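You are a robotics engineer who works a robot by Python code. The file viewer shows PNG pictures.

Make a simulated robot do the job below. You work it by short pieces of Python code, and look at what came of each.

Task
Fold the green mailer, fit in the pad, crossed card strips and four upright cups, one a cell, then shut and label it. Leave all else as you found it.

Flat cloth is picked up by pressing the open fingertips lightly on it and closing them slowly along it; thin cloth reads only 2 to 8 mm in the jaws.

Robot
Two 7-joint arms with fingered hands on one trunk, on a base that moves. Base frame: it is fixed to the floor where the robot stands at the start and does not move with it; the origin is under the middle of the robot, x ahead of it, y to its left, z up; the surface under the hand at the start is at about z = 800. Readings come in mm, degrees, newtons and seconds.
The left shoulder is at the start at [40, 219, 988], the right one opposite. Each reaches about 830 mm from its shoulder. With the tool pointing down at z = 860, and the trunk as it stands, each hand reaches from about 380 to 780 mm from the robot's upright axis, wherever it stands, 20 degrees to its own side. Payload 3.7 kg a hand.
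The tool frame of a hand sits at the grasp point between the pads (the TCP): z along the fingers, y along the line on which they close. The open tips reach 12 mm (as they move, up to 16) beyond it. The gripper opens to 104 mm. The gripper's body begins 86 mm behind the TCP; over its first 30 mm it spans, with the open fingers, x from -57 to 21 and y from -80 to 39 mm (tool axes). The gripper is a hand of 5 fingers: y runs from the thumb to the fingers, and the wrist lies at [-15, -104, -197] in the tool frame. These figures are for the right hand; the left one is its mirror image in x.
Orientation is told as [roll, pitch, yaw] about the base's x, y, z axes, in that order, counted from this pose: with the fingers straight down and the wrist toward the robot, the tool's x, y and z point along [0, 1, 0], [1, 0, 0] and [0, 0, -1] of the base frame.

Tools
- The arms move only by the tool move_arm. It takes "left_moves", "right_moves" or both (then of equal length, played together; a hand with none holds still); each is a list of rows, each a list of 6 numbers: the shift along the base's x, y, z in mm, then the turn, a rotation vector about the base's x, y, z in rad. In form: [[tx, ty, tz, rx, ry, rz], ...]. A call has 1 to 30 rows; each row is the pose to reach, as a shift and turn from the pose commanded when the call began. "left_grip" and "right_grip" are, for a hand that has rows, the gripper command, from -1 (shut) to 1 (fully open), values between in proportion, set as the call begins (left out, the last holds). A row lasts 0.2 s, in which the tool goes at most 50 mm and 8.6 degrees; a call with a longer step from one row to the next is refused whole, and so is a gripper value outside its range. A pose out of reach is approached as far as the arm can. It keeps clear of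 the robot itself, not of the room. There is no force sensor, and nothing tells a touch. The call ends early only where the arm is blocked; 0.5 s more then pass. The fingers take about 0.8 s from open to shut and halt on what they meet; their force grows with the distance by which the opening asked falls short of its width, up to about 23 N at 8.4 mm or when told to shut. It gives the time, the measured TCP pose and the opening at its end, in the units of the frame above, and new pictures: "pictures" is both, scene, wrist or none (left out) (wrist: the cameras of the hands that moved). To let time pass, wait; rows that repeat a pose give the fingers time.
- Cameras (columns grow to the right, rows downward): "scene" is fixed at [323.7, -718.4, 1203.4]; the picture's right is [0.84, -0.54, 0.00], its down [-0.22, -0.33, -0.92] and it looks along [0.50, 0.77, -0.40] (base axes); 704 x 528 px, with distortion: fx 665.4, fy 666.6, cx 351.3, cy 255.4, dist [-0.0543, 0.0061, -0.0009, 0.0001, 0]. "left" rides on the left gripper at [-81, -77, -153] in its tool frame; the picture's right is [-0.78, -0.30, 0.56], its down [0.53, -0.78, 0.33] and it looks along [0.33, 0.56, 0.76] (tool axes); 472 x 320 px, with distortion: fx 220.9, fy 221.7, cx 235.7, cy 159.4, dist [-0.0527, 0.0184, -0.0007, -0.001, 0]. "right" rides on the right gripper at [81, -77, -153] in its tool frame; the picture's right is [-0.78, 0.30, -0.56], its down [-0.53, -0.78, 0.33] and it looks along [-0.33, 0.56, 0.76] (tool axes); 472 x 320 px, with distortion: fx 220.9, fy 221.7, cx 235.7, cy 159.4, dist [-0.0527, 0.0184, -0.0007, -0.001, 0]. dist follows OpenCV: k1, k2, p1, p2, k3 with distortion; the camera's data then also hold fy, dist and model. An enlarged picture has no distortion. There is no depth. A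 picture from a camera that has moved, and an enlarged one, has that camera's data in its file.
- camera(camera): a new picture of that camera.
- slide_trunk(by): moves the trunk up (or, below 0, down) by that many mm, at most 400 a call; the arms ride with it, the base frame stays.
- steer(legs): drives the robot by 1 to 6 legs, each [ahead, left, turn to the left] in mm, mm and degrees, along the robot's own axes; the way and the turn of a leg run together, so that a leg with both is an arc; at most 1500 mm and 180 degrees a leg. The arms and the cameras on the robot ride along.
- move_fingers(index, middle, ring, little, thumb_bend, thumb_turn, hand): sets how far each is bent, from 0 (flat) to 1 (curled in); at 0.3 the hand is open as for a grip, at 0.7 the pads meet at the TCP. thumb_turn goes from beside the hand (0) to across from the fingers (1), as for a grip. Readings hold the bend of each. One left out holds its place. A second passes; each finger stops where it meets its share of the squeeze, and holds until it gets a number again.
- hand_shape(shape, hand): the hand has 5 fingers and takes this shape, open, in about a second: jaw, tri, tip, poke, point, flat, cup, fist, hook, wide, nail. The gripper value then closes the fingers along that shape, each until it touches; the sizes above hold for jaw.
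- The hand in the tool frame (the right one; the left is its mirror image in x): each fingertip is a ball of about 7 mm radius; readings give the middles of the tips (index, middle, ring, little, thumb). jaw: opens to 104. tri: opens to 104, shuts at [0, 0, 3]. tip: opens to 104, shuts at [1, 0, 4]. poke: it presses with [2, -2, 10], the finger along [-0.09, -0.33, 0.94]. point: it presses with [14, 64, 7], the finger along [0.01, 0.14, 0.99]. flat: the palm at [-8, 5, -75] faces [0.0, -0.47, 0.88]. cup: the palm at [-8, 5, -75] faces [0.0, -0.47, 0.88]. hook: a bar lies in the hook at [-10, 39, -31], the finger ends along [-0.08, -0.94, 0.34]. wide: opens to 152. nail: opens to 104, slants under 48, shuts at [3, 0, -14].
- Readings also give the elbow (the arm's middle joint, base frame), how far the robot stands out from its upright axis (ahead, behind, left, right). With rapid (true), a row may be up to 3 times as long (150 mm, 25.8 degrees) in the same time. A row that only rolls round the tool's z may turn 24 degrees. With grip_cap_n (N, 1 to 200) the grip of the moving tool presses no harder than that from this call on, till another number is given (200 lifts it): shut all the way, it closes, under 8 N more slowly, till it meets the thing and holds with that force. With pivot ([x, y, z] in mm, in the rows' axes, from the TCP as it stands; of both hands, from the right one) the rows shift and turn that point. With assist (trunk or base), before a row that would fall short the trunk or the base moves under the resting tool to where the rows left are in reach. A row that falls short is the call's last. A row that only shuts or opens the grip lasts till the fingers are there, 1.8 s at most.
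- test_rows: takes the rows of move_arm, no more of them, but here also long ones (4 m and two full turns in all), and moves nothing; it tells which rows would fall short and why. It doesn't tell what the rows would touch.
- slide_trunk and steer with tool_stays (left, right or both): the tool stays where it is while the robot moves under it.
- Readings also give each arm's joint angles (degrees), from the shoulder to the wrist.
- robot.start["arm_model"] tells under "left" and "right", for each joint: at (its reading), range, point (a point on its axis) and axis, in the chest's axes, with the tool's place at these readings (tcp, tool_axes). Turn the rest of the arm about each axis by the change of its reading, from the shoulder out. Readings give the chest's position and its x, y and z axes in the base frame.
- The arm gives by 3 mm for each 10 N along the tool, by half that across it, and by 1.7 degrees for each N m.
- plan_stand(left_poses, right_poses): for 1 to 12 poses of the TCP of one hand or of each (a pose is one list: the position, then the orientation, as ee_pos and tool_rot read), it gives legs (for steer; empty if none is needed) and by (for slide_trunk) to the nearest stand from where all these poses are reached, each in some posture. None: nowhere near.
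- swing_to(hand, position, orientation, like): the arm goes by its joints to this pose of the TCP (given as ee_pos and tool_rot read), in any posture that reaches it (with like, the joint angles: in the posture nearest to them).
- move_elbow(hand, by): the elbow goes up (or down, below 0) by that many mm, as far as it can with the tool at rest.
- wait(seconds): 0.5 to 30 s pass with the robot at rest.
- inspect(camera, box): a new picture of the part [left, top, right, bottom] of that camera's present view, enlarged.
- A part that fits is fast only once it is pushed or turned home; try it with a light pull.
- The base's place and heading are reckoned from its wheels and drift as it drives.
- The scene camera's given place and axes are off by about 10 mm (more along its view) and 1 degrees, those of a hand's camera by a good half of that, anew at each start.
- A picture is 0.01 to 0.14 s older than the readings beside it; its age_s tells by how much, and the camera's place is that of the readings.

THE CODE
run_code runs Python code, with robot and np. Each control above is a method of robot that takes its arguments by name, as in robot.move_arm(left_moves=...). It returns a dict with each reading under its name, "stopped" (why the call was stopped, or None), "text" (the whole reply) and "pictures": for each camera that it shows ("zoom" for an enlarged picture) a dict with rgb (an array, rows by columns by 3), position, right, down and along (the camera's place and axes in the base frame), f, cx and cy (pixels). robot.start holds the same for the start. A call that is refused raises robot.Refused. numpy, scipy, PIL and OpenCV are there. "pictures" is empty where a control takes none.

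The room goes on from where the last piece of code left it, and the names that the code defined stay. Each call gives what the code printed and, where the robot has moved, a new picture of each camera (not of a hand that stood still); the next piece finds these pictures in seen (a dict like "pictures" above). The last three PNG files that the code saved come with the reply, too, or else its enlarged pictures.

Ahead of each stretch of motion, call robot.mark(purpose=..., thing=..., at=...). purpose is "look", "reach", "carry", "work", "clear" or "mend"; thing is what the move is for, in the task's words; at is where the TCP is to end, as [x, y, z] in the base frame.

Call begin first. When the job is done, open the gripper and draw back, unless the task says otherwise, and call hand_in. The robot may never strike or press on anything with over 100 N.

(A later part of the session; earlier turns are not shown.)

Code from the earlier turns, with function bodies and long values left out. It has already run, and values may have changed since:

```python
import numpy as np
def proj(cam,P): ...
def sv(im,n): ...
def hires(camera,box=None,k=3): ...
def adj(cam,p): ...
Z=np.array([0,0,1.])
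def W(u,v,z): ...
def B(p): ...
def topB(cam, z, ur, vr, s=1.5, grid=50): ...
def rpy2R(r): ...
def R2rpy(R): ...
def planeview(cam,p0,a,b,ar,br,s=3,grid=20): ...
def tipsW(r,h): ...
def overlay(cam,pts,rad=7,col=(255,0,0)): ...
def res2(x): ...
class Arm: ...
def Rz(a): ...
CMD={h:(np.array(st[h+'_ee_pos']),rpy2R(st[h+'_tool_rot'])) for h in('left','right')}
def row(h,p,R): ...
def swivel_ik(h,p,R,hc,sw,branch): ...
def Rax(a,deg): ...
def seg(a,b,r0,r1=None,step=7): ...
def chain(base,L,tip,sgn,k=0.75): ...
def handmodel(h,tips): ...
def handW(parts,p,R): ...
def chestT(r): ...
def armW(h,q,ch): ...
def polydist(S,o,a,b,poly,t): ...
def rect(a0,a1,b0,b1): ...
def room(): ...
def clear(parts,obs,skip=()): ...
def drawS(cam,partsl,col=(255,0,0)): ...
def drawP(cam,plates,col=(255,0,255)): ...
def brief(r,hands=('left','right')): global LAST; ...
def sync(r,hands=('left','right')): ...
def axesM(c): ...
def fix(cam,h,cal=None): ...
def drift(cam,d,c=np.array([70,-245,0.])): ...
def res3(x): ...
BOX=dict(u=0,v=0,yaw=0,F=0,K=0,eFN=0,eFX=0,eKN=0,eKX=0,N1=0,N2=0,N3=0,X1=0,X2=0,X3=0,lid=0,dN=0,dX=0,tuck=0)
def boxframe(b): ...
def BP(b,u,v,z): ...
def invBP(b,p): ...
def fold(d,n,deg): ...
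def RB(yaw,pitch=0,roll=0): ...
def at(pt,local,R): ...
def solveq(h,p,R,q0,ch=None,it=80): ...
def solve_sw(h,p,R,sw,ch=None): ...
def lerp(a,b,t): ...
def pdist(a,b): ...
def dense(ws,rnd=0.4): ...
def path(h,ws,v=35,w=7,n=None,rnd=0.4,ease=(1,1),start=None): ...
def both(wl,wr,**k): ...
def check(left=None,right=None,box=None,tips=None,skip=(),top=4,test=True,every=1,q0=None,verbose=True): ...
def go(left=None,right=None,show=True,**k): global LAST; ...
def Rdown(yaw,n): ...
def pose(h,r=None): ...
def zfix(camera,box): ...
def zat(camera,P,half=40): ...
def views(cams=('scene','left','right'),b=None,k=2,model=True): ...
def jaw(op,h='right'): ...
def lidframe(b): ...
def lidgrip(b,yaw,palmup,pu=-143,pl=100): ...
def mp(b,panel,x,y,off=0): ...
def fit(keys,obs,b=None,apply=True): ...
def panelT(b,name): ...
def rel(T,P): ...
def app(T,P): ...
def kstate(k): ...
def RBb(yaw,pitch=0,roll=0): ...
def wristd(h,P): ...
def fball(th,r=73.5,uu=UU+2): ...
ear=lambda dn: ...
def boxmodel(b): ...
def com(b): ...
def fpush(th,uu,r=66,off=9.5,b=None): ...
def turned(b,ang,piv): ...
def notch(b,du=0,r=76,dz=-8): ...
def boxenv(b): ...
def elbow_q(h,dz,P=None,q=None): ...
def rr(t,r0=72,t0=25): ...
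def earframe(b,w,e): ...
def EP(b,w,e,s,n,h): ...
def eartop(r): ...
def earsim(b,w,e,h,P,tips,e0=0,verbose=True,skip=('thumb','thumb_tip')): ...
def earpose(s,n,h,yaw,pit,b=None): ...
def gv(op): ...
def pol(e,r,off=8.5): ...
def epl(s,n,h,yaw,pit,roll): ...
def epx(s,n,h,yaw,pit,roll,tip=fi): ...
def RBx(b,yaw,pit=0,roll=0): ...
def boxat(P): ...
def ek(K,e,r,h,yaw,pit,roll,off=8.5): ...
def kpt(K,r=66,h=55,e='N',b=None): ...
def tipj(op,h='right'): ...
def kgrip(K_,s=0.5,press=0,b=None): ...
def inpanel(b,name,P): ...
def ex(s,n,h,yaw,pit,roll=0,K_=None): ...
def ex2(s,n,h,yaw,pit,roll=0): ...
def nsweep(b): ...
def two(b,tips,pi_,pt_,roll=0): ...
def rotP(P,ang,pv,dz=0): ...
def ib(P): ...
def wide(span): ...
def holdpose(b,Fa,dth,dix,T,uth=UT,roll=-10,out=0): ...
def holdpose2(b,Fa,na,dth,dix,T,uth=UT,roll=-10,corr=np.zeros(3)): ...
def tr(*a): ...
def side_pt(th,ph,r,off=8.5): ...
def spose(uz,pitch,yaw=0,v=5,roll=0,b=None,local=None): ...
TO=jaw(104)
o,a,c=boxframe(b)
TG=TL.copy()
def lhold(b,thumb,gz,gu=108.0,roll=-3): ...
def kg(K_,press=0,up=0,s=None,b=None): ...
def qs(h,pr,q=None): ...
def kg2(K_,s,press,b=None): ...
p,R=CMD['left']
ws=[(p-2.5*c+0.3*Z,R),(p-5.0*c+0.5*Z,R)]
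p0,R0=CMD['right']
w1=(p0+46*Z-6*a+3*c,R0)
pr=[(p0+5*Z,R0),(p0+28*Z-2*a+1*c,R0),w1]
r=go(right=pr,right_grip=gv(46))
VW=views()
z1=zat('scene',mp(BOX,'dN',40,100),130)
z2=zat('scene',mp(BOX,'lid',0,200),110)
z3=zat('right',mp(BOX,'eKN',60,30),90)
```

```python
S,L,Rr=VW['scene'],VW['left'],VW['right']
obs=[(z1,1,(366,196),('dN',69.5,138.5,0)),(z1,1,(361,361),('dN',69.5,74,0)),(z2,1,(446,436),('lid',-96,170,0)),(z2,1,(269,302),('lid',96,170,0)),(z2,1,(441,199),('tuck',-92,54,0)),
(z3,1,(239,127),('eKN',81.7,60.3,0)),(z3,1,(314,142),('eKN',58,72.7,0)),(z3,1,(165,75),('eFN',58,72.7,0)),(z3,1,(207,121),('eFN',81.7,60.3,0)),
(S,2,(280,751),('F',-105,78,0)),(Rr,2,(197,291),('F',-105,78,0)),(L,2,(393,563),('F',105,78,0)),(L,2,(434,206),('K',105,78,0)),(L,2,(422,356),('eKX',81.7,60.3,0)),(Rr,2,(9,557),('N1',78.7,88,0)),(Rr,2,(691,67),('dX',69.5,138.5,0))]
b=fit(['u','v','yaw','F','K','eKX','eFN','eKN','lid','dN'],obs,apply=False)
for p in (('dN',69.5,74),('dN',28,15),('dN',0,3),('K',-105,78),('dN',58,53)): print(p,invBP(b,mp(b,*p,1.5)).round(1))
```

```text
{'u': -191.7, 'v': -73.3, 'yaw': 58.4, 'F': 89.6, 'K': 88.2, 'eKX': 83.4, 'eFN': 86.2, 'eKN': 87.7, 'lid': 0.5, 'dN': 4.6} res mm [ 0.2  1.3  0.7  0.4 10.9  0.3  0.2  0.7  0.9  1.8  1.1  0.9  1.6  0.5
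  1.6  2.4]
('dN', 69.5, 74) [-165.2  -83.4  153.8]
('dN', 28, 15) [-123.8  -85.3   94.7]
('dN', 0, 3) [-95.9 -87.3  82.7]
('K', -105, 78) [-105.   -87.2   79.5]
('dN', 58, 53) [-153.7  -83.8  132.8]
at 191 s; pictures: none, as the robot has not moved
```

```python
obs.pop(4)
b=fit(['u','v','yaw','F','K','eKX','eFN','eKN','lid','dN'],obs,apply=True)
b=dict(BOX); o,a,c=boxframe(b)
p,R=CMD['left']; pt=p+R@TG[4]; pg=p+R@TG[0]
L3=two(b,TG,pg+1.3*Z+0.8*c,pt+0.8*c,-3)[0]
w2=spose((-165,100),-18,-12,v=0,local=TO[0])
w3=spose((-294,55),-40,-18,v=20,local=TO[0])
w4=spose((-290,-20),-52,-18,v=25,local=TO[0])
pr=path('right',[w2,w3,w4],v=42,w=7)
check(right=pr,box=b,tips=dict(right=tipj(46)),top=4,test=True)
robot.mark(purpose='reach',thing='green mailer, near side wall',at=w4[0].round().tolist())
r=go(left=[L3],right=pr)
r=robot.hand_shape(shape='jaw',hand='right'); brief(r)
print([ib(t).tolist() for t in tipsW(r,'left')]); print([ib(t).tolist() for t in tipsW(r,'right')])
VW=views(b=dict(BOX,K=BOX['K']-1.3))
```

```text
{'u': -191.8, 'v': -73.6, 'yaw': 58.3, 'F': 89.6, 'K': 88.2, 'eKX': 83.1, 'eFN': 86.5, 'eKN': 88.0, 'lid': 0.4, 'dN': 4.6} res mm [0.3 1.5 0.8 0.6 0.4 0.3 0.7 0.9 1.8 0.8 0.9 2.  0.4 1.1 2.1]
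10 rows; closest: [(23.0, 'r:index_tip', 'eKN', 0), (26.1, 'r:palm', 'dN', 0), (28.4, 'r:index', 'eKN', 0), (28.5, 'r:little', 'dN', 0)]
  arm: [(74.1, 'l:cam', 'r:palm', 0), (75.1, 'l:cam', 'r:index', 0), (317.6, 'l:cam', 'r:index_tip', 6)]
   right q [-24, 59, -33, 79, 21, 61, 17] elbow [-696. -505. 1027.]
   ['every row is in reach']
t 194.9 stopped: None robot [67.7, -245.5, 19.3] chest [67.5, -246.8, 1190.0]
  left B [-168.4    0.9  877.3] rpyB [-3.   1.5 -5.2] open 128.4 q [44, 16, -53, 100, 20, -88, 51] elbowB [-411.  266.  982.]
  right B [-390.4 -337.   735.2] rpyB [  0.1 -52.   40.4] open 47.3 q [-26, 17, 28, 80, 125, -75, -115] elbowB [-756. -342.  912.]
   left lag [-0.   0.3  8.2] deg 0.2 tipsB [[-98.7, -11.5, 880.7], [-96.7, 5.7, 878.0], [-94.9, 21.4, 880.5], [-95.7, 39.7, 900.4], [-240.4, 6.4, 886.1]]
   right lag [ 0.5 -0.1  1.1] deg 0.1 tipsB [[-374.0, -323.5, 756.6], [-414.5, -368.7, 760.8], [-410.9, -387.4, 763.6], [-407.8, -399.1, 766.8], [-402.6, -348.1, 709.2]]
t 195.8 stopped: None robot [67.7, -245.5, 19.3] chest [67.4, -246.9, 1190.0]
  left B [-1.686e+02  6.000e-01  8.773e+02] rpyB [-3.   1.2 -5.2] open 127.7 q [44, 16, -53, 100, 19, -88, 51] elbowB [-411.  266.  982.]
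  right B [-389.9 -337.2  735.2] rpyB [  0.1 -52.   40.4] open 102.0 q [-26, 17, 28, 80, 125, -75, -115] elbowB [-756. -342.  912.]
[[101.5, -47.5, 81.3], [117.1, -39.4, 79.6], [131.4, -32.7, 82.2], [146.5, -22.3, 102.0], [42.2, 83.3, 87.0]]
[[-289.9, 24.1, -19.8], [-297.4, 8.6, -24.9], [-304.2, -5.7, -20.2], [-324.6, -15.7, -16.8], [-360.7, 40.8, -111.3]]
at 196 s; pictures: scene, right, a.png, b.png, c.png
```

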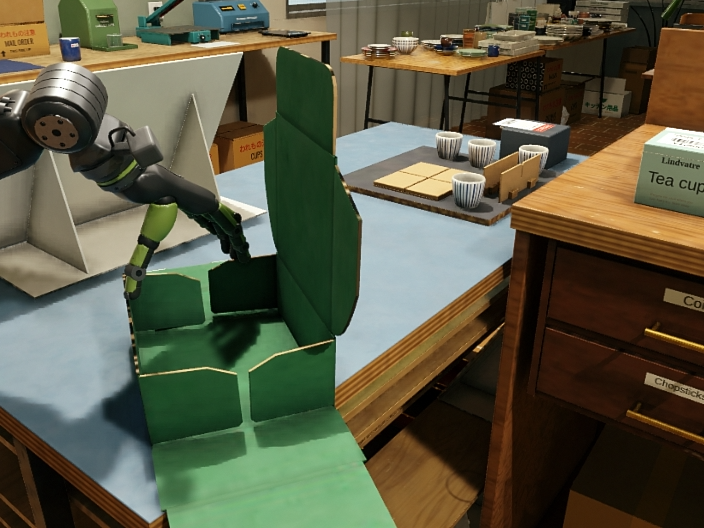

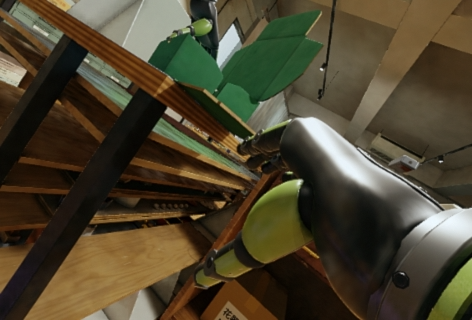

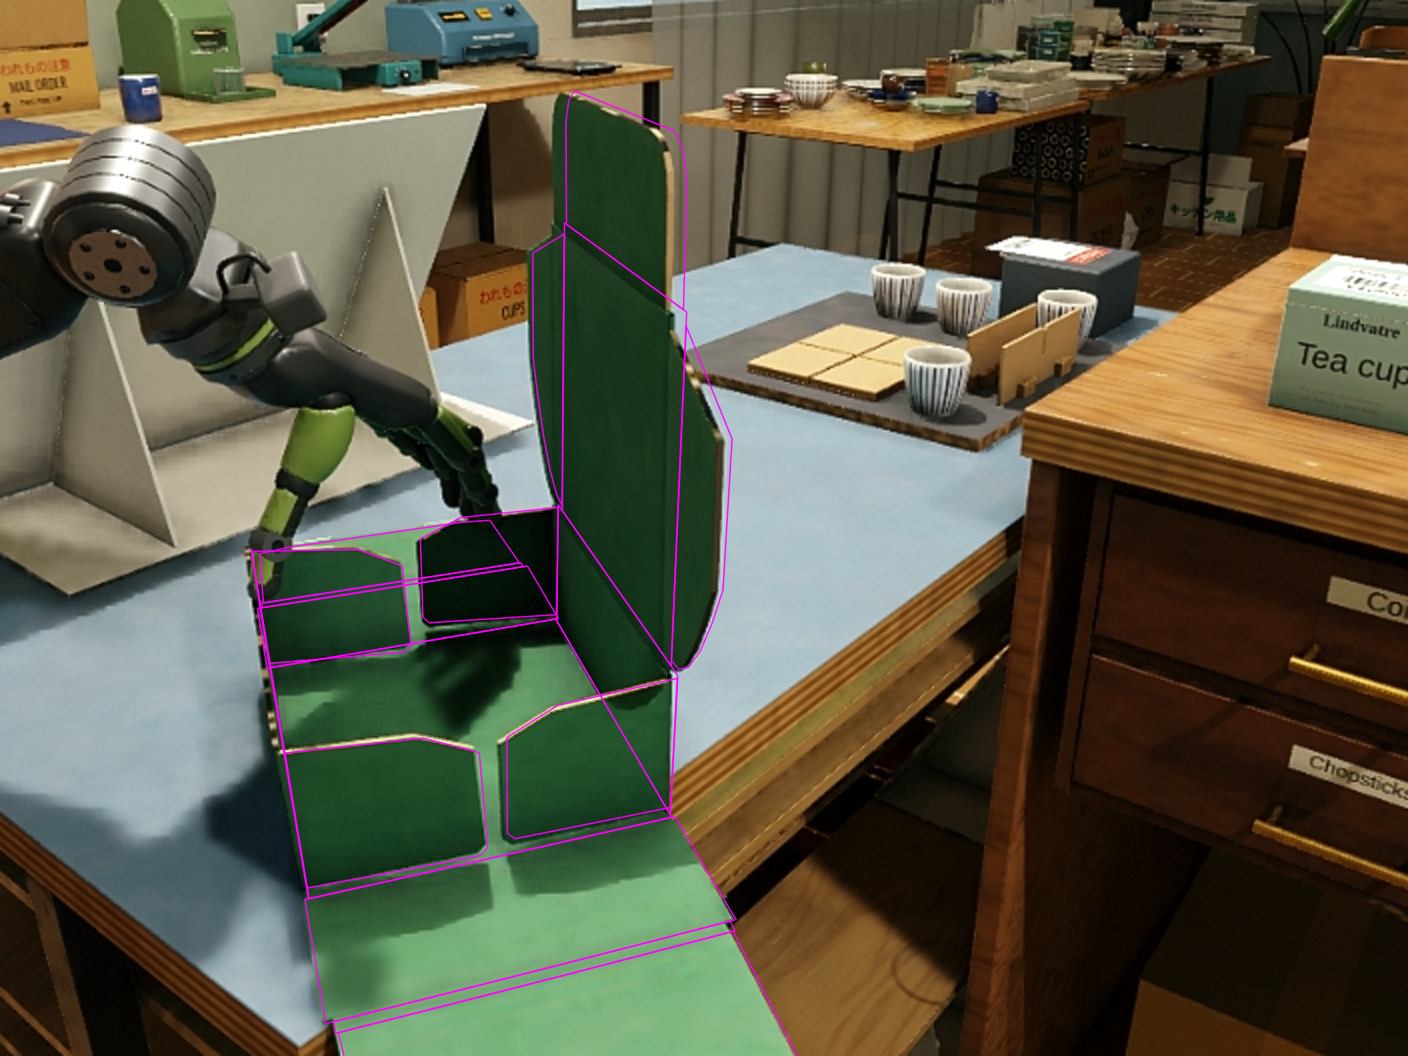

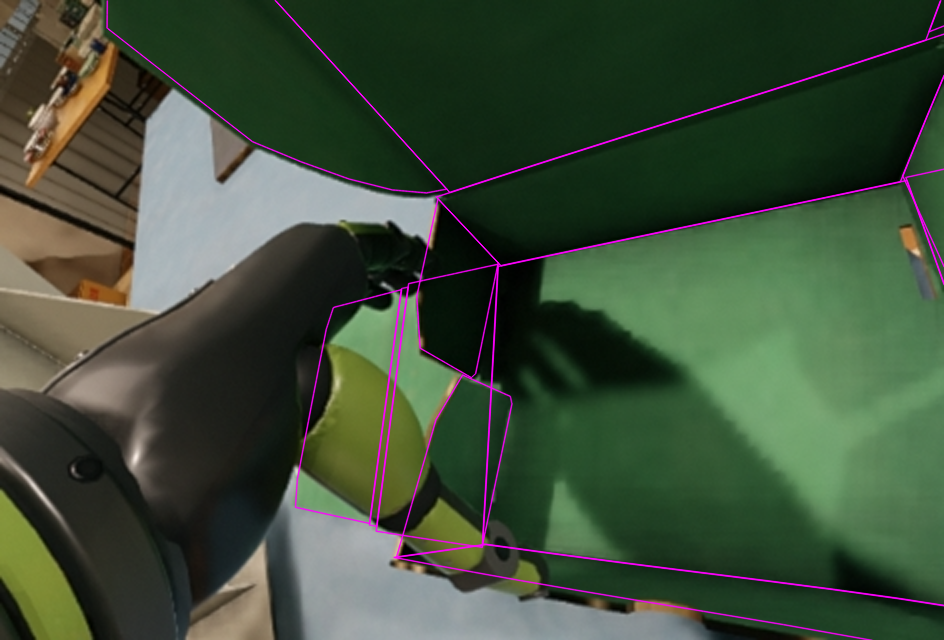

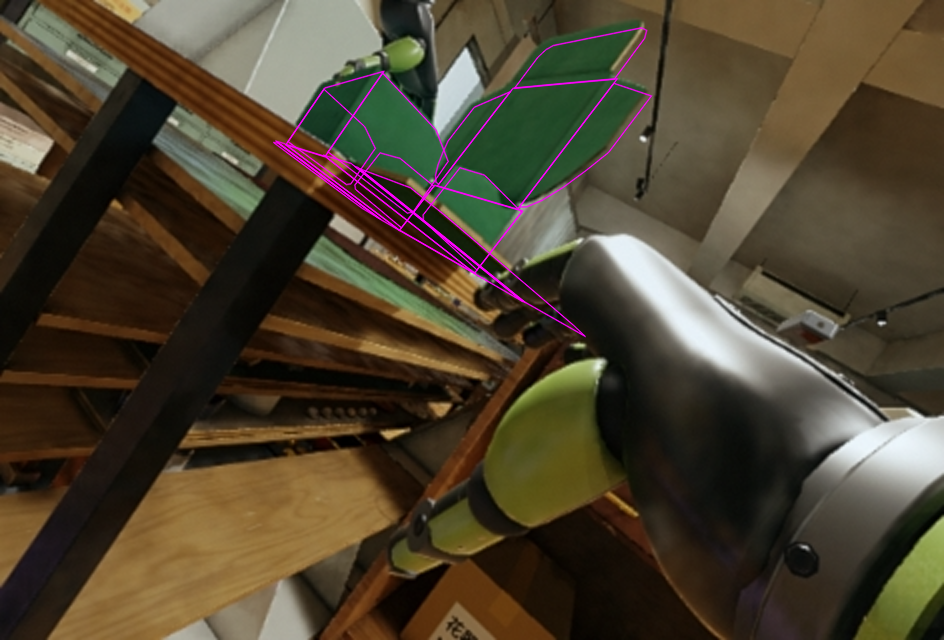

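```python
b=dict(BOX); VI=24
def arcp(th,r=150,off=8.5):
    t=np.radians(th); return np.array([-107.3-r*np.cos(t)-off*np.sin(t),1.5+r*np.sin(t)-off*np.cos(t)])
ws=[spose((-272,-21),-52,-18,v=VI,local=TO[0]),spose((-257,-16),-52,-18,v=VI,local=TO[0])]+[spose(arcp(t),-52+t*0.08,-18+t*0.08,v=VI,local=TO[0]) for t in (3,10,18,25,29)]
qs('right',ws)
robot.mark(purpose='work',thing='green mailer, near side wall',at=ws[-1][0].round().tolist())
r=go(right=ws)
print([ib(t).tolist() for t in tipsW(r,'left')]); print([ib(t).tolist() for t in tipsW(r,'right')])
VW=views(b=dict(BOX,N1=32))
```

```text
[-25, 16, 27, 80, 123, -73, -115] [-310.6   30.2  -65.6] 492.0 0
[-25, 15, 26, 83, 122, -71, -114] [-295.6   30.2  -60.6] 483.0 0
[-27, 15, 26, 87, 122, -69, -111] [-296.4   30.1  -43.6] 469.0 0
[-29, 16, 27, 92, 122, -68, -107] [-295.8   29.9  -24.9] 452.0 0
[-30, 17, 27, 97, 121, -66, -103] [-292.4   29.6   -3.9] 434.0 0
[-31, 18, 27, 101, 120, -64, -99] [-287.2   29.3   13.9] 417.0 0
[-32, 19, 27, 104, 120, -63, -97] [-283.2   29.2   23.7] 408.0 0
t 197.6 stopped: None robot [67.7, -245.5, 19.3] chest [69.6, -246.2, 1189.3]
  right B [-366.3 -303.3  822.8] rpyB [  0.  -49.7  42.9] open 104.2 q [-32, 19, 28, 104, 120, -63, -98] elbowB [-779. -348.  929.]
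   right lag [-1.  -4.   0.4] deg 0.2 tipsB [[-340.7, -271.4, 865.9], [-328.7, -283.4, 864.9], [-318.9, -297.2, 868.9], [-319.6, -319.7, 879.1], [-393.7, -328.7, 776.1]]
[[102.6, -46.5, 82.3], [117.3, -39.2, 79.3], [131.5, -32.5, 81.8], [146.7, -22.2, 101.7], [43.8, 82.2, 86.1]]
[[-246.5, 22.9, 67.2], [-250.4, 6.4, 66.2], [-257.0, -9.1, 70.2], [-276.5, -20.4, 80.4], [-323.1, 37.9, -22.6]]
at 198 s; pictures: scene, right, a.png, b.png, c.png
```

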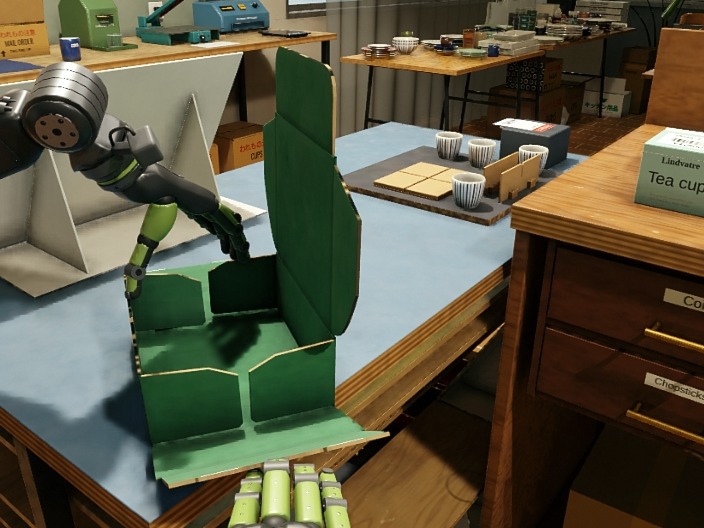

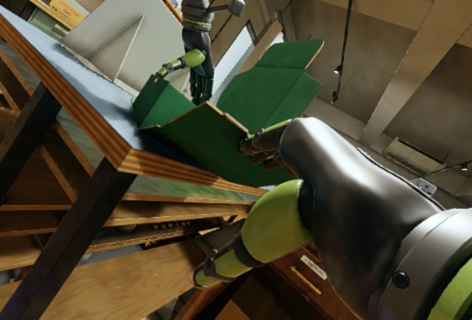

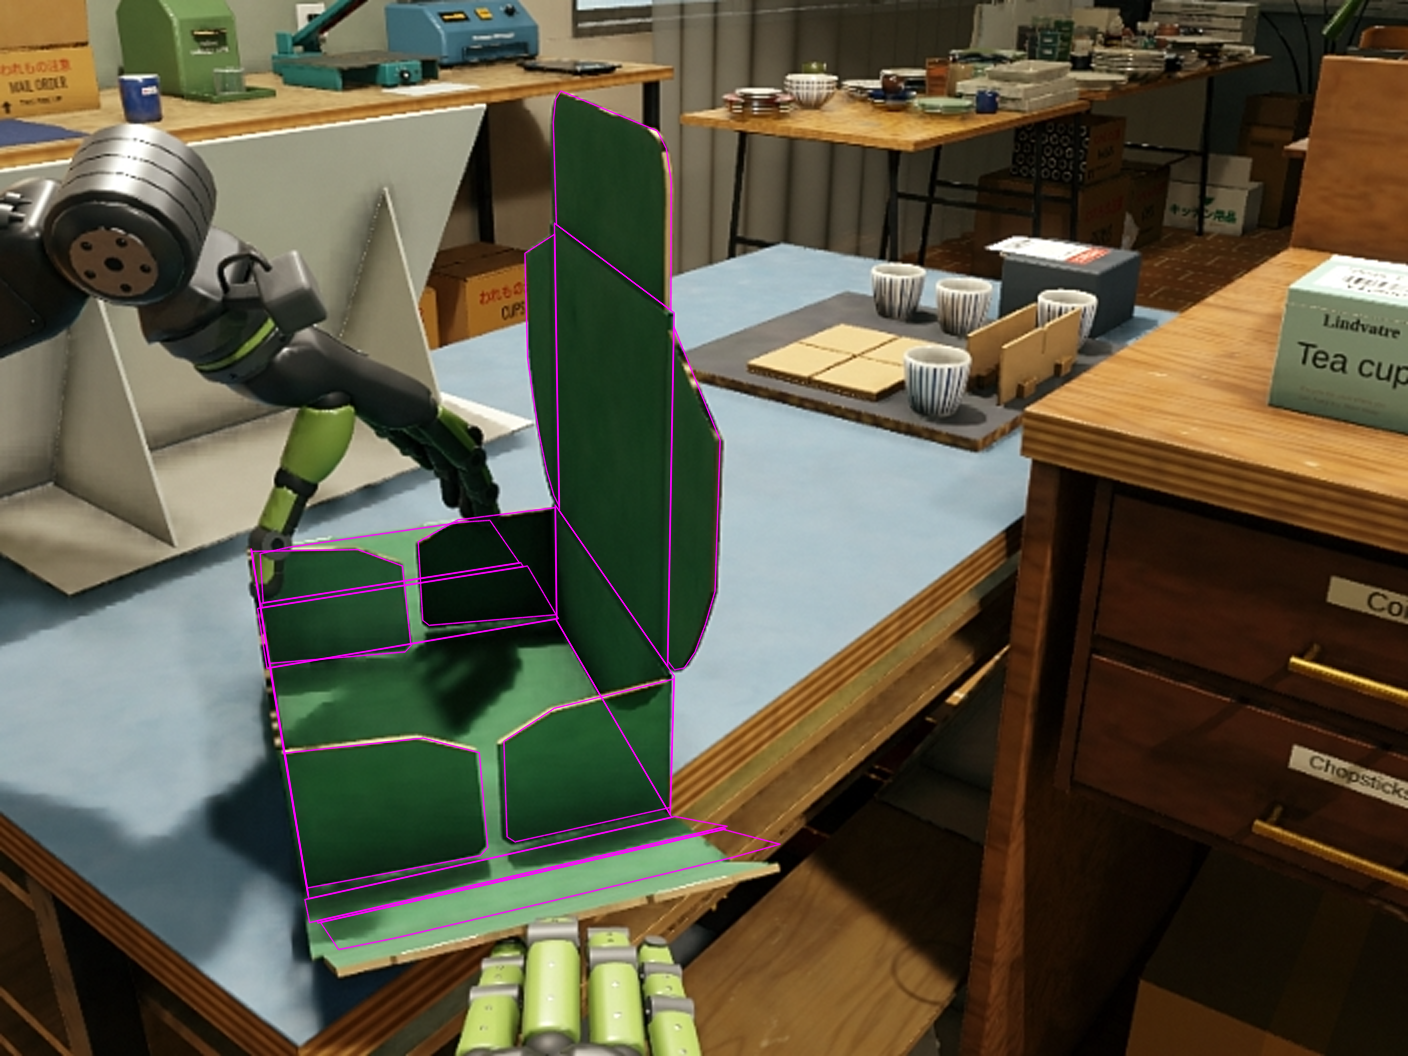

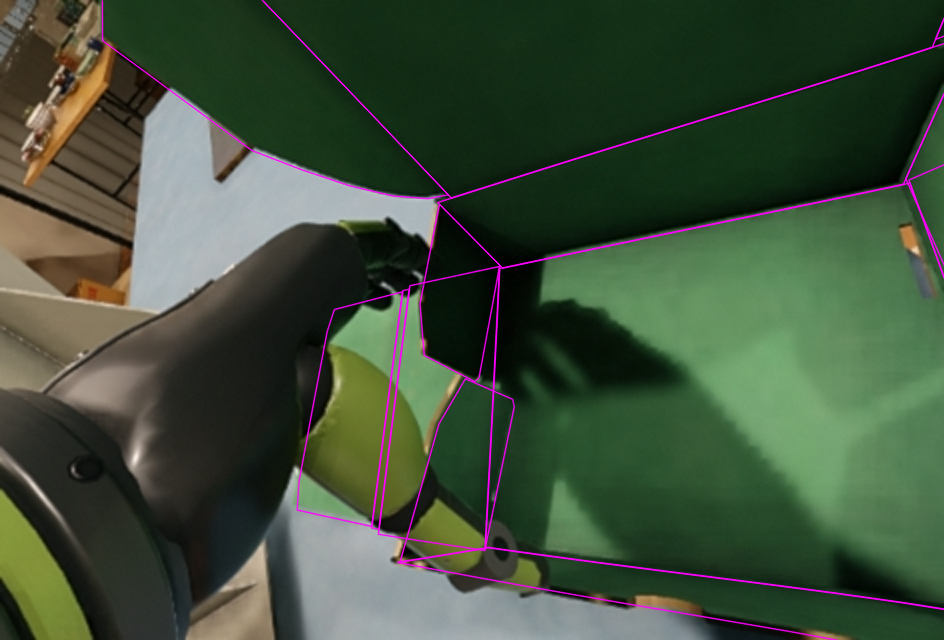

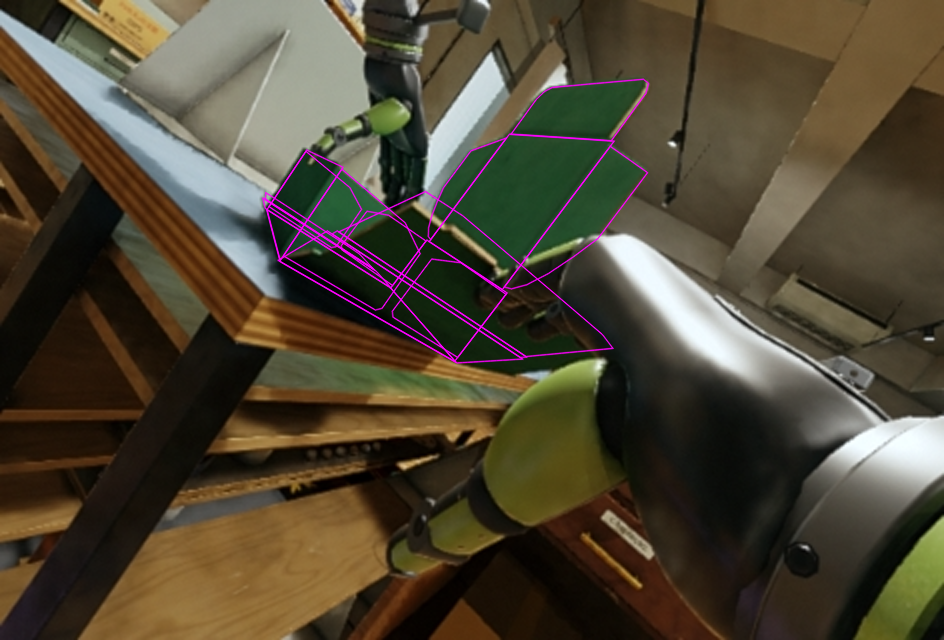

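```python
ws=[spose(arcp(t,r_),-52+t*0.08,-18+t*0.08,v=VI,local=TO[0]) for t,r_ in ((34,148),(42,146),(50,145),(56,145),(59,145))]
qs('right',ws)
robot.mark(purpose='work',thing='green mailer, near side wall',at=ws[-1][0].round().tolist())
r=go(right=ws)
print([ib(t).tolist() for t in tipsW(r,'left')]); print([ib(t).tolist() for t in tipsW(r,'right')])
bb=dict(BOX,N1=54,N2=5,N3=5)
VW=views(['scene','right'],b=bb)
z1=zat('scene',mp(BOX,'dN',40,30),70); sv(z1['rgb'],'c.png')
```

```text
[-32, 20, 27, 107, 119, -61, -95] [-275.7   29.    34.5] 396.0 0
[-32, 21, 26, 111, 117, -58, -90] [-262.9   28.6   50.6] 380.0 0
[-32, 22, 24, 114, 114, -56, -86] [-248.9   28.3   65.3] 365.0 0
[-31, 24, 23, 117, 112, -54, -83] [-237.7   28.    75.5] 355.0 0
[-31, 24, 22, 118, 111, -52, -81] [-231.7   27.9   80.1] 351.0 0
t 199.0 stopped: None robot [67.7, -245.5, 19.3] chest [69.7, -246.3, 1189.4]
  right B [-337.  -257.7  878.7] rpyB [  0.1 -47.5  45.1] open 101.4 q [-31, 25, 22, 118, 112, -52, -81] elbowB [-768. -378.  938.]
   right lag [ 0.2 -1.4 -0.1] deg 0.2 tipsB [[-311.3, -223.7, 919.3], [-299.0, -235.2, 919.2], [-288.6, -248.5, 923.2], [-288.0, -270.7, 934.0], [-364.6, -285.4, 833.5]]
[[102.4, -47.0, 82.8], [116.9, -39.8, 80.1], [131.5, -32.8, 82.0], [146.6, -22.4, 101.9], [42.9, 82.8, 87.3]]
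[[-190.5, 23.0, 120.6], [-193.8, 6.4, 120.5], [-199.6, -9.4, 124.5], [-218.3, -21.6, 135.3], [-271.0, 35.9, 34.8]]
at 199 s; pictures: scene, right, a.png, b.png, c.png
```

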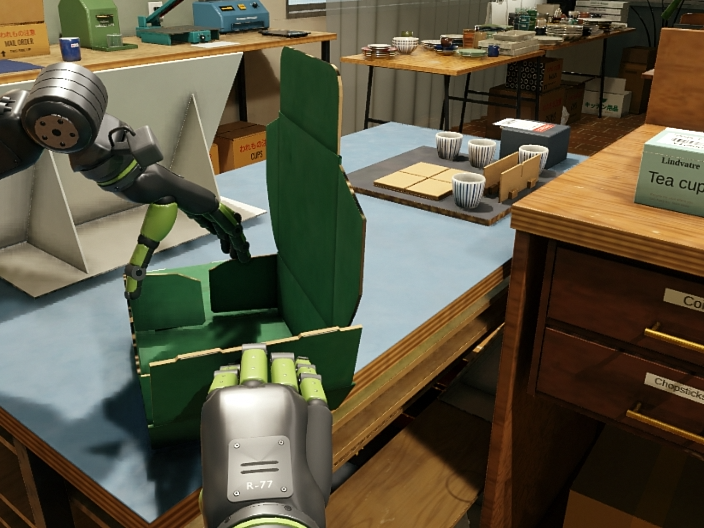

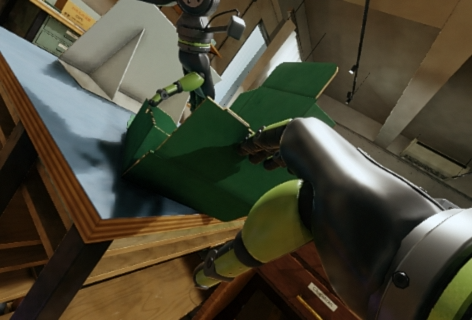

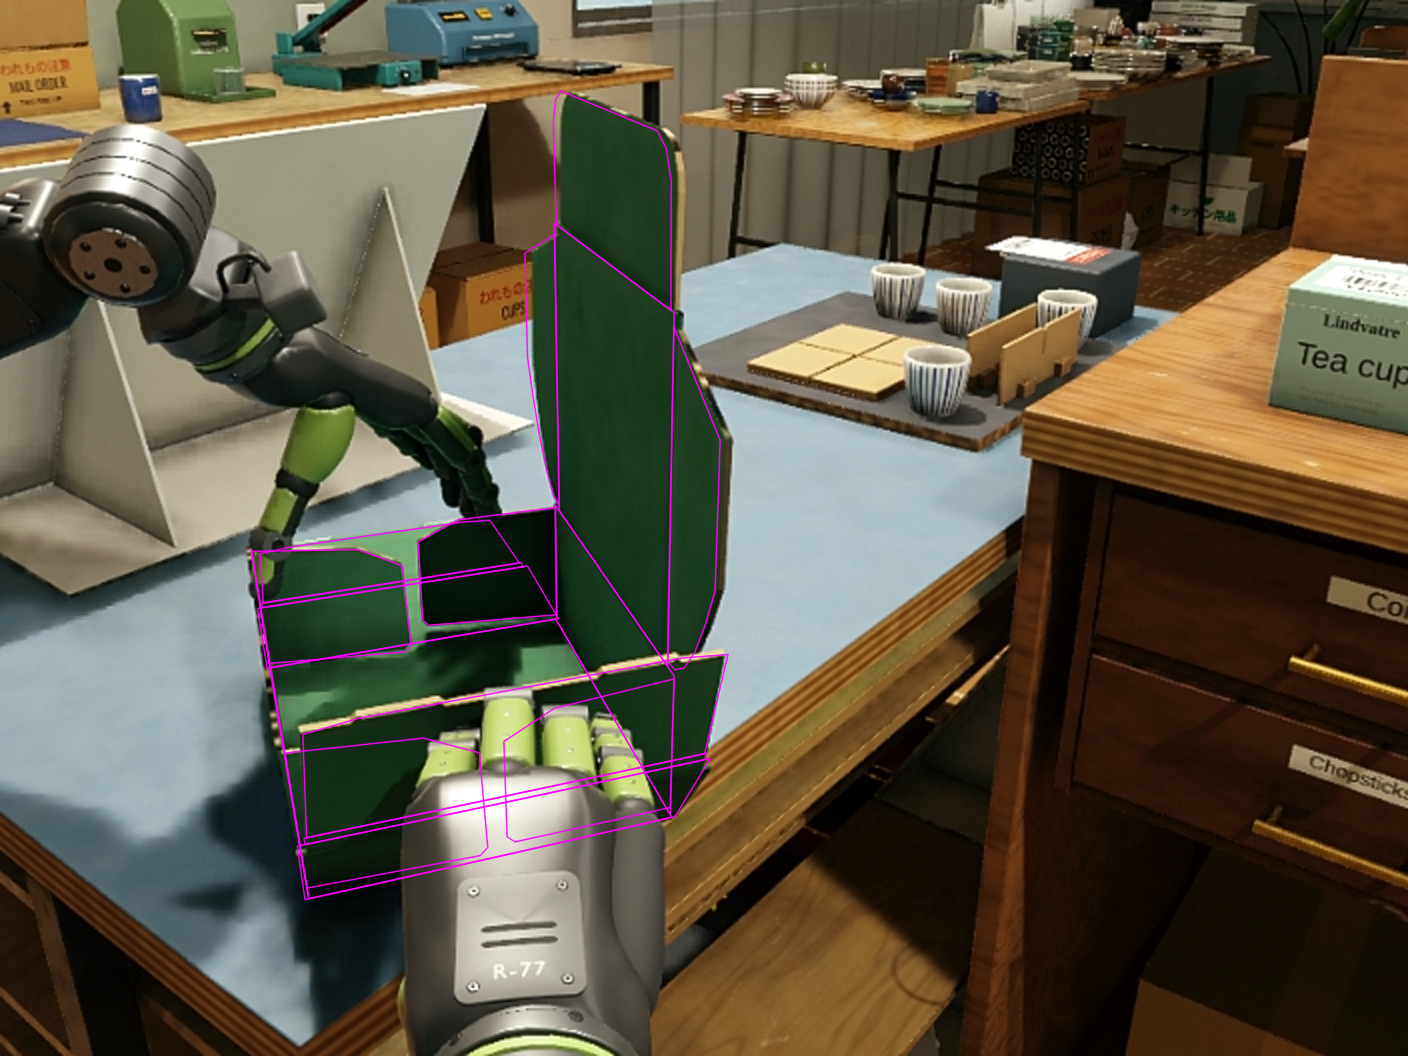

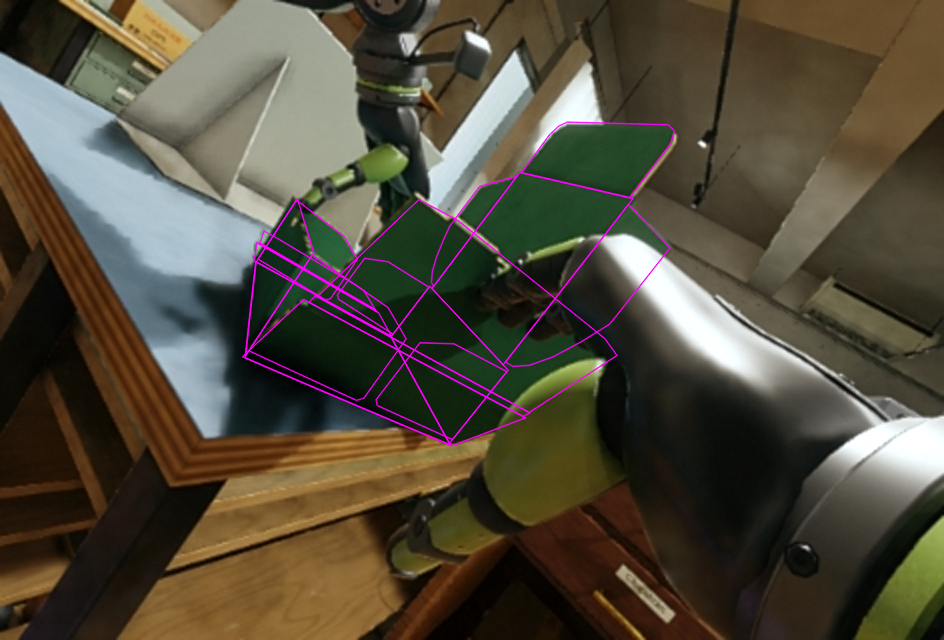

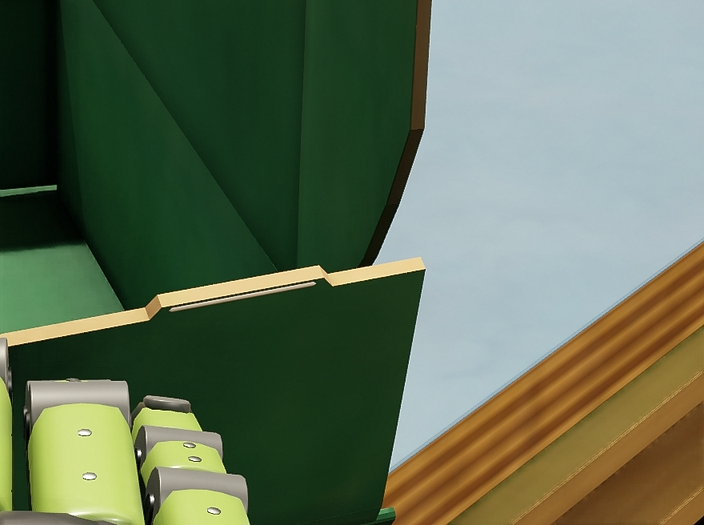

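```python
for th in (54,58,62,66,70):
    bb=dict(BOX,N1=th,N2=5,N3=5); P=mp(bb,'N3',75.8,-80.6); print(th,proj(z1,P).round(),ib(P))
for K_ in (88.2,87.3):
    bb=dict(BOX,K=K_); 
    for p in ((69.5,74),(58,53)): P=mp(bb,'dN',*p,1.5); print(K_,p,proj(z1,P).round(),ib(P))
```

```text
54 [430. 267.] [-190.1  -80.6  138.9]
58 [410. 216.] [-180.4  -80.6  144.3]
62 [390. 168.] [-170.2  -80.6  149.1]
66 [370. 124.] [-159.8  -80.6  153.1]
70 [350.  84.] [-149.1  -80.6  156.4]
88.2 (69.5, 74) [395. 131.] [-165.2  -83.4  153.8]
88.2 (58, 53) [374. 202.] [-153.7  -83.8  132.8]
87.3 (69.5, 74) [407. 128.] [-165.2  -85.8  153.8]
87.3 (58, 53) [384. 200.] [-153.7  -85.9  132.8]
at 199 s; pictures: none, as the robot has not moved
```

```python
BOX['K']=87.3
spec=((60,10,61,-46.5,-12.5),(68,10,61,-45.5,-11.5),(76,11,62,-44,-10.5),(83,12,62,-43,-9.5),(88,15,62,-42,-8.5),(89.5,24,62,-40,-7.5),(89.5,35,62,-38,-7),(89.5,44,62,-36,-6.3),(89.5,48,62,-35,-6))
ws=[spose(side_pt(th,ph,r_),pi_,ya,v=VI,local=TO[0]) for th,ph,r_,pi_,ya in spec]
print(ib(CMD['right'][0]+CMD['right'][1]@TO[0]),[ib(P[0]+P[1]@TO[0]).tolist() for P in ws])
check(right=ws,box=[dict(BOX,N1=s_[0],N2=s_[1]/2,N3=s_[1]/2) for s_ in spec],top=6,skip=('index_tip','middle_tip','ring_tip','thumb_tip',('thumb','F')))
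robot.mark(purpose='work',thing='green mailer, near side wall',at=ws[-1][0].round().tolist())
r=go(right=ws)
print([ib(t).tolist() for t in tipsW(r,'left')]); print([ib(t).tolist() for t in tipsW(r,'right')])
bb=dict(BOX,N1=89.5,N2=24,N3=24,eFN=90,eKN=90)
VW=views(b=bb)
```

```text
[-189.3   24.   121.4] [[-178.2, 24.0, 130.0], [-159.7, 24.0, 138.6], [-139.0, 24.0, 145.8], [-120.1, 24.0, 148.6], [-103.8, 24.0, 148.9], [-89.8, 24.0, 146.8], [-78.0, 24.0, 142.3], [-69.1, 24.0, 137.1], [-65.4, 24.0, 134.3]]
9 rows; closest: [(-2.4, 'l:middle', 'eKX', 0), (-0.3, 'l:index', 'eKX', 0), (3.0, 'r:index', 'N3', 0), (5.2, 'r:middle', 'N3', 0), (9.3, 'r:ring', 'N3', 0), (11.2, 'l:ring', 'eKX', 0)]
  arm: [(70.8, 'l:cam', 'r:index', 8), (72.9, 'l:cam', 'r:middle', 8), (81.7, 'l:cam', 'r:index_tip', 5)]
   right q [-6, 37, -5, 122, 78, -45, -41] elbow [-649. -427.  934.]
   ['every row is in reach']
t 201.3 stopped: None robot [67.7, -245.5, 19.3] chest [68.0, -245.9, 1191.2]
  right B [-273.3 -162.9  901. ] rpyB [  0.3 -34.9  52.3] open 102.8 q [-7, 37, -4, 122, 79, -45, -42] elbowB [-648. -428.  938.]
   right lag [-0.8 -2.9 -0.6] deg 0.3 tipsB [[-249.1, -122.1, 929.3], [-233.0, -129.3, 931.9], [-221.1, -140.7, 935.5], [-216.0, -160.6, 949.4], [-302.7, -200.9, 865.4]]
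[[102.0, -46.3, 81.5], [117.0, -39.8, 80.3], [131.6, -32.7, 82.3], [146.7, -22.4, 102.1], [43.0, 82.8, 87.3]]
[[-71.3, 23.2, 130.6], [-69.0, 5.8, 133.2], [-72.5, -10.3, 136.8], [-86.7, -25.1, 150.7], [-166.5, 27.6, 66.7]]
at 201 s; pictures: scene, right, a.png, b.png, c.png
```

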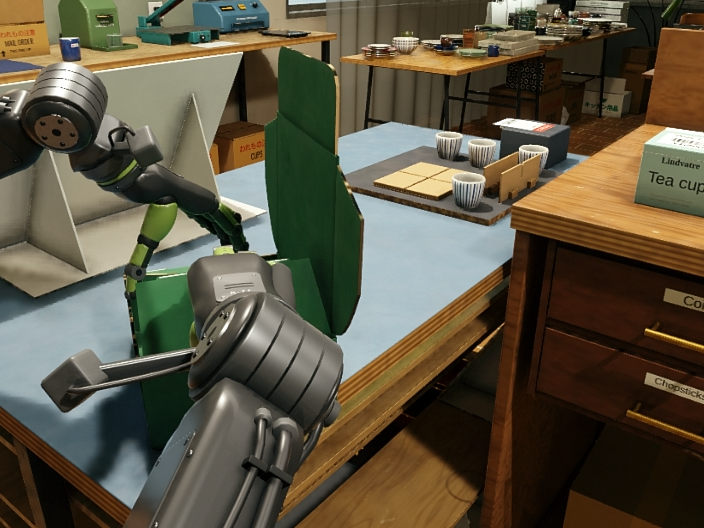

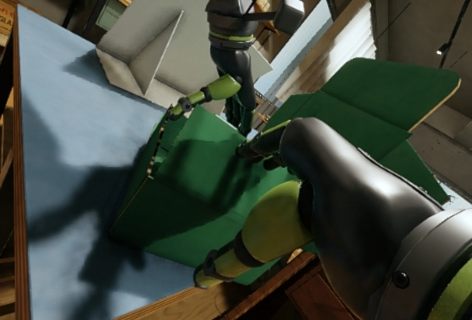

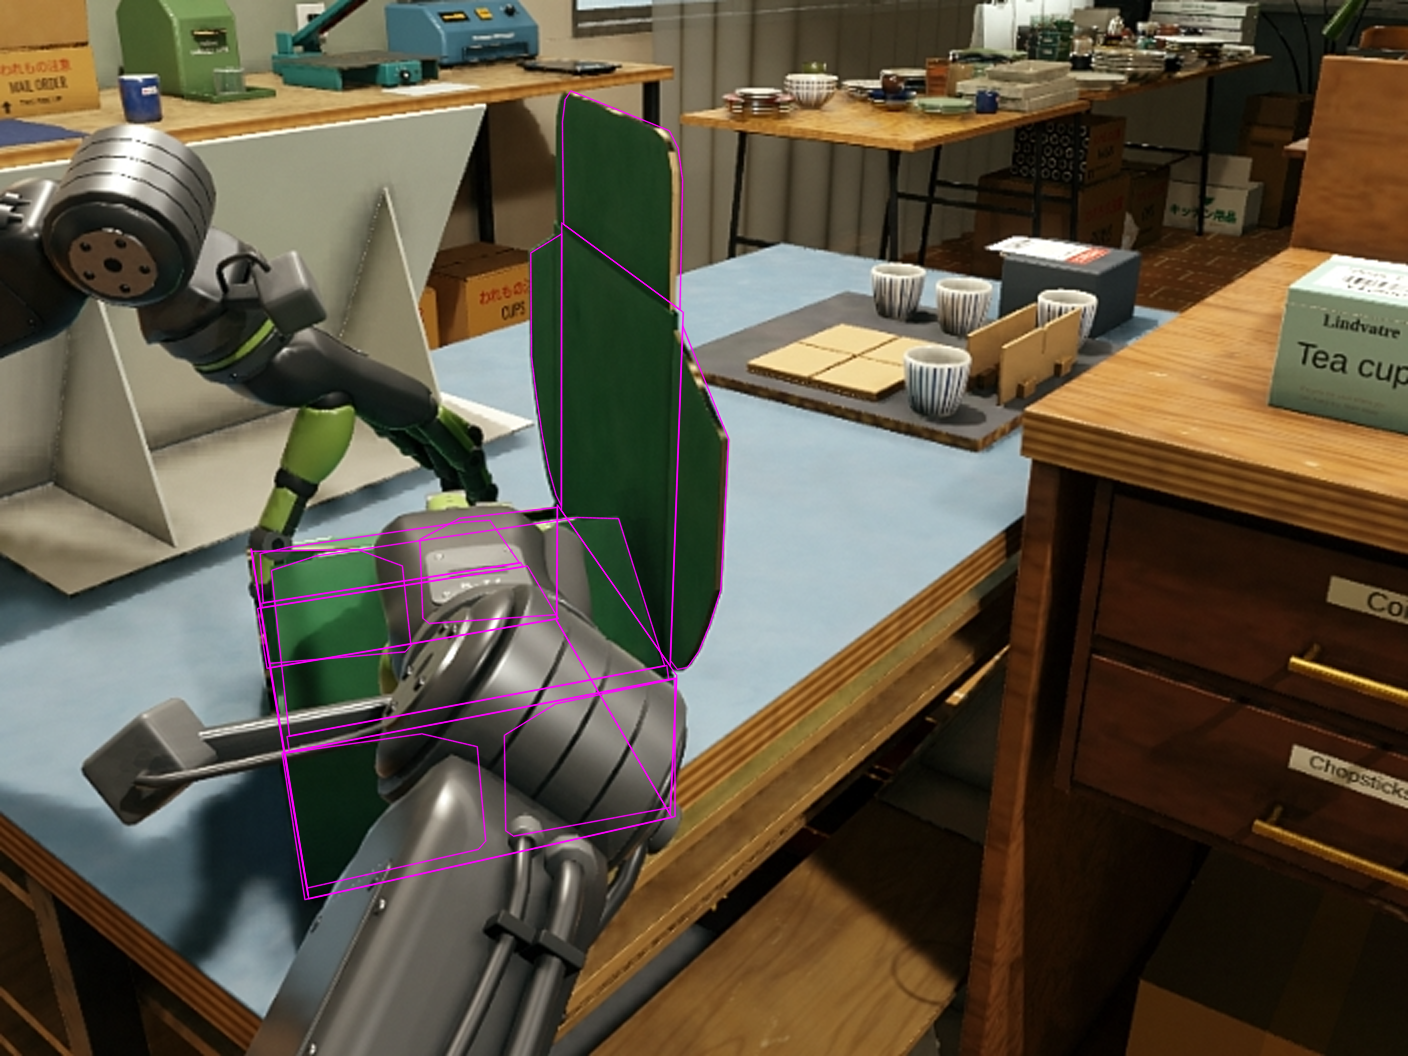

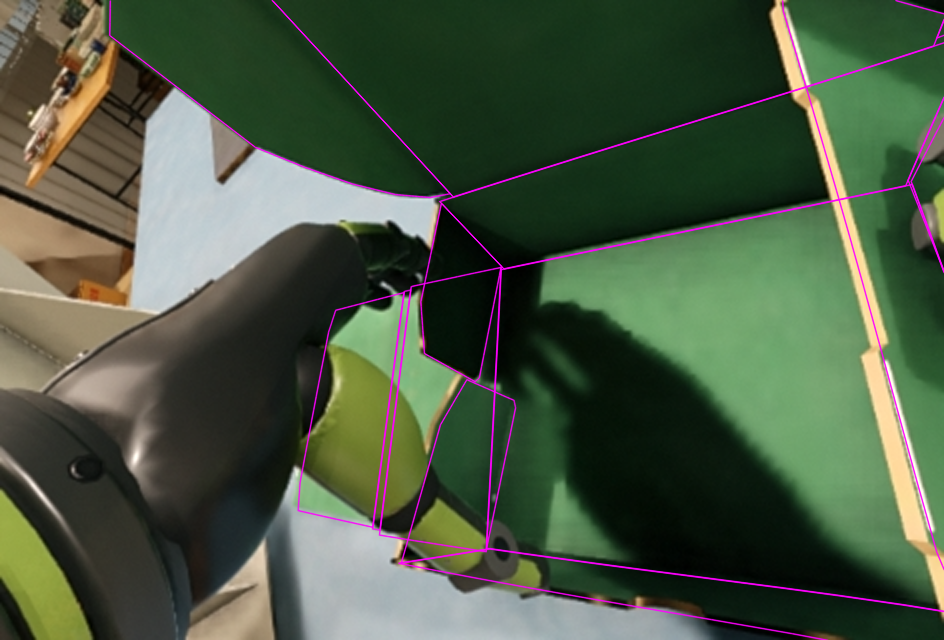

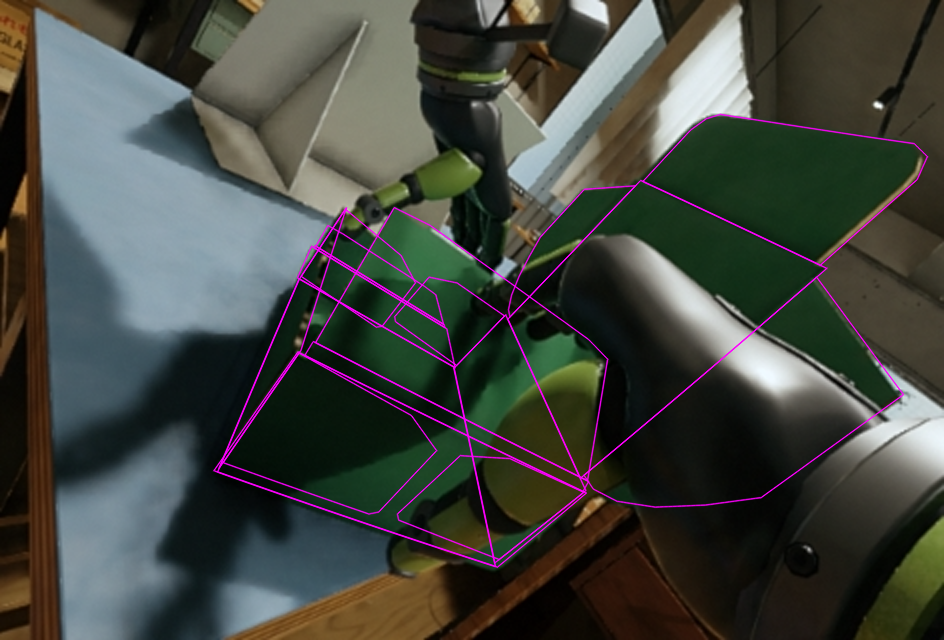

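```python
BOX.update(N1=89.5,N2=24,N3=24,eFN=90,eKN=90)
OP=52; TJ=jaw(OP); FT=(TJ[0]+TJ[1])/2; VF=15
print(ib(CMD['right'][0]+CMD['right'][1]@FT))
spec=((89.5,50,37,-34.5,-6),(89.5,55,39,-33,-5.5),(89.5,63,41,-31,-5))
ws=[spose(side_pt(th,ph,r_),pi_,ya,v=VF,local=FT) for th,ph,r_,pi_,ya in spec]
print([ib(P[0]+P[1]@FT).tolist() for P in ws],[ib(P[0]+P[1]@TJ[4]).tolist() for P in ws],[ib(P[0]+P[1]@TO[0]).tolist() for P in ws])
robot.mark(purpose='work',thing='green mailer, near inner wall',at=ws[-1][0].round().tolist())
r=go(right=ws,right_grip=gv(OP))
print([ib(t).tolist() for t in tipsW(r,'left')]); print([ib(t).tolist() for t in tipsW(r,'right')],r['right_fingertips'])
bb=dict(BOX,N2=31.5,N3=31.5)
VW=views(['left','right'],b=bb)
```

```text
[-87.1  17.7 118.8]
[[-82.7, 15.0, 116.6], [-78.2, 15.0, 115.6], [-72.2, 15.0, 112.2]] [[-138.0, 23.3, 79.7], [-134.6, 22.9, 80.1], [-129.8, 22.6, 78.8]] [[-60.9, 21.3, 131.9], [-56.1, 21.4, 130.3], [-49.6, 21.6, 126.3]]
t 202.4 stopped: None robot [67.7, -245.5, 19.3] chest [68.2, -245.5, 1191.2]
  right B [-261.3 -150.9  899.1] rpyB [  0.1 -31.3  53.5] open 56.0 q [-1, 36, -9, 121, 73, -49, -36] elbowB [-624. -423.  934.]
   right lag [ 1.3 -1.   1.9] deg 0.4 tipsB [[-246.0, -120.3, 914.5], [-234.0, -131.9, 913.8], [-222.1, -143.2, 917.3], [-211.9, -156.6, 927.6], [-278.7, -173.9, 878.1]]
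[[102.3, -46.3, 81.3], [117.3, -39.8, 80.1], [131.9, -32.8, 82.0], [147.0, -22.4, 101.9], [42.8, 82.3, 86.1]]
[[-68.1, 21.6, 115.8], [-71.8, 5.3, 115.1], [-75.1, -10.8, 118.6], [-81.2, -26.5, 128.9], [-131.0, 21.3, 79.4]] [[5.9, 36.8, 4.4], [-10.6, 34.5, 3.8], [-26.9, 34.7, -0.2], [-43.1, 36.0, -11.5], [0.3, -35.6, 2.9]]
at 202 s; pictures: scene, right, a.png, b.png
```

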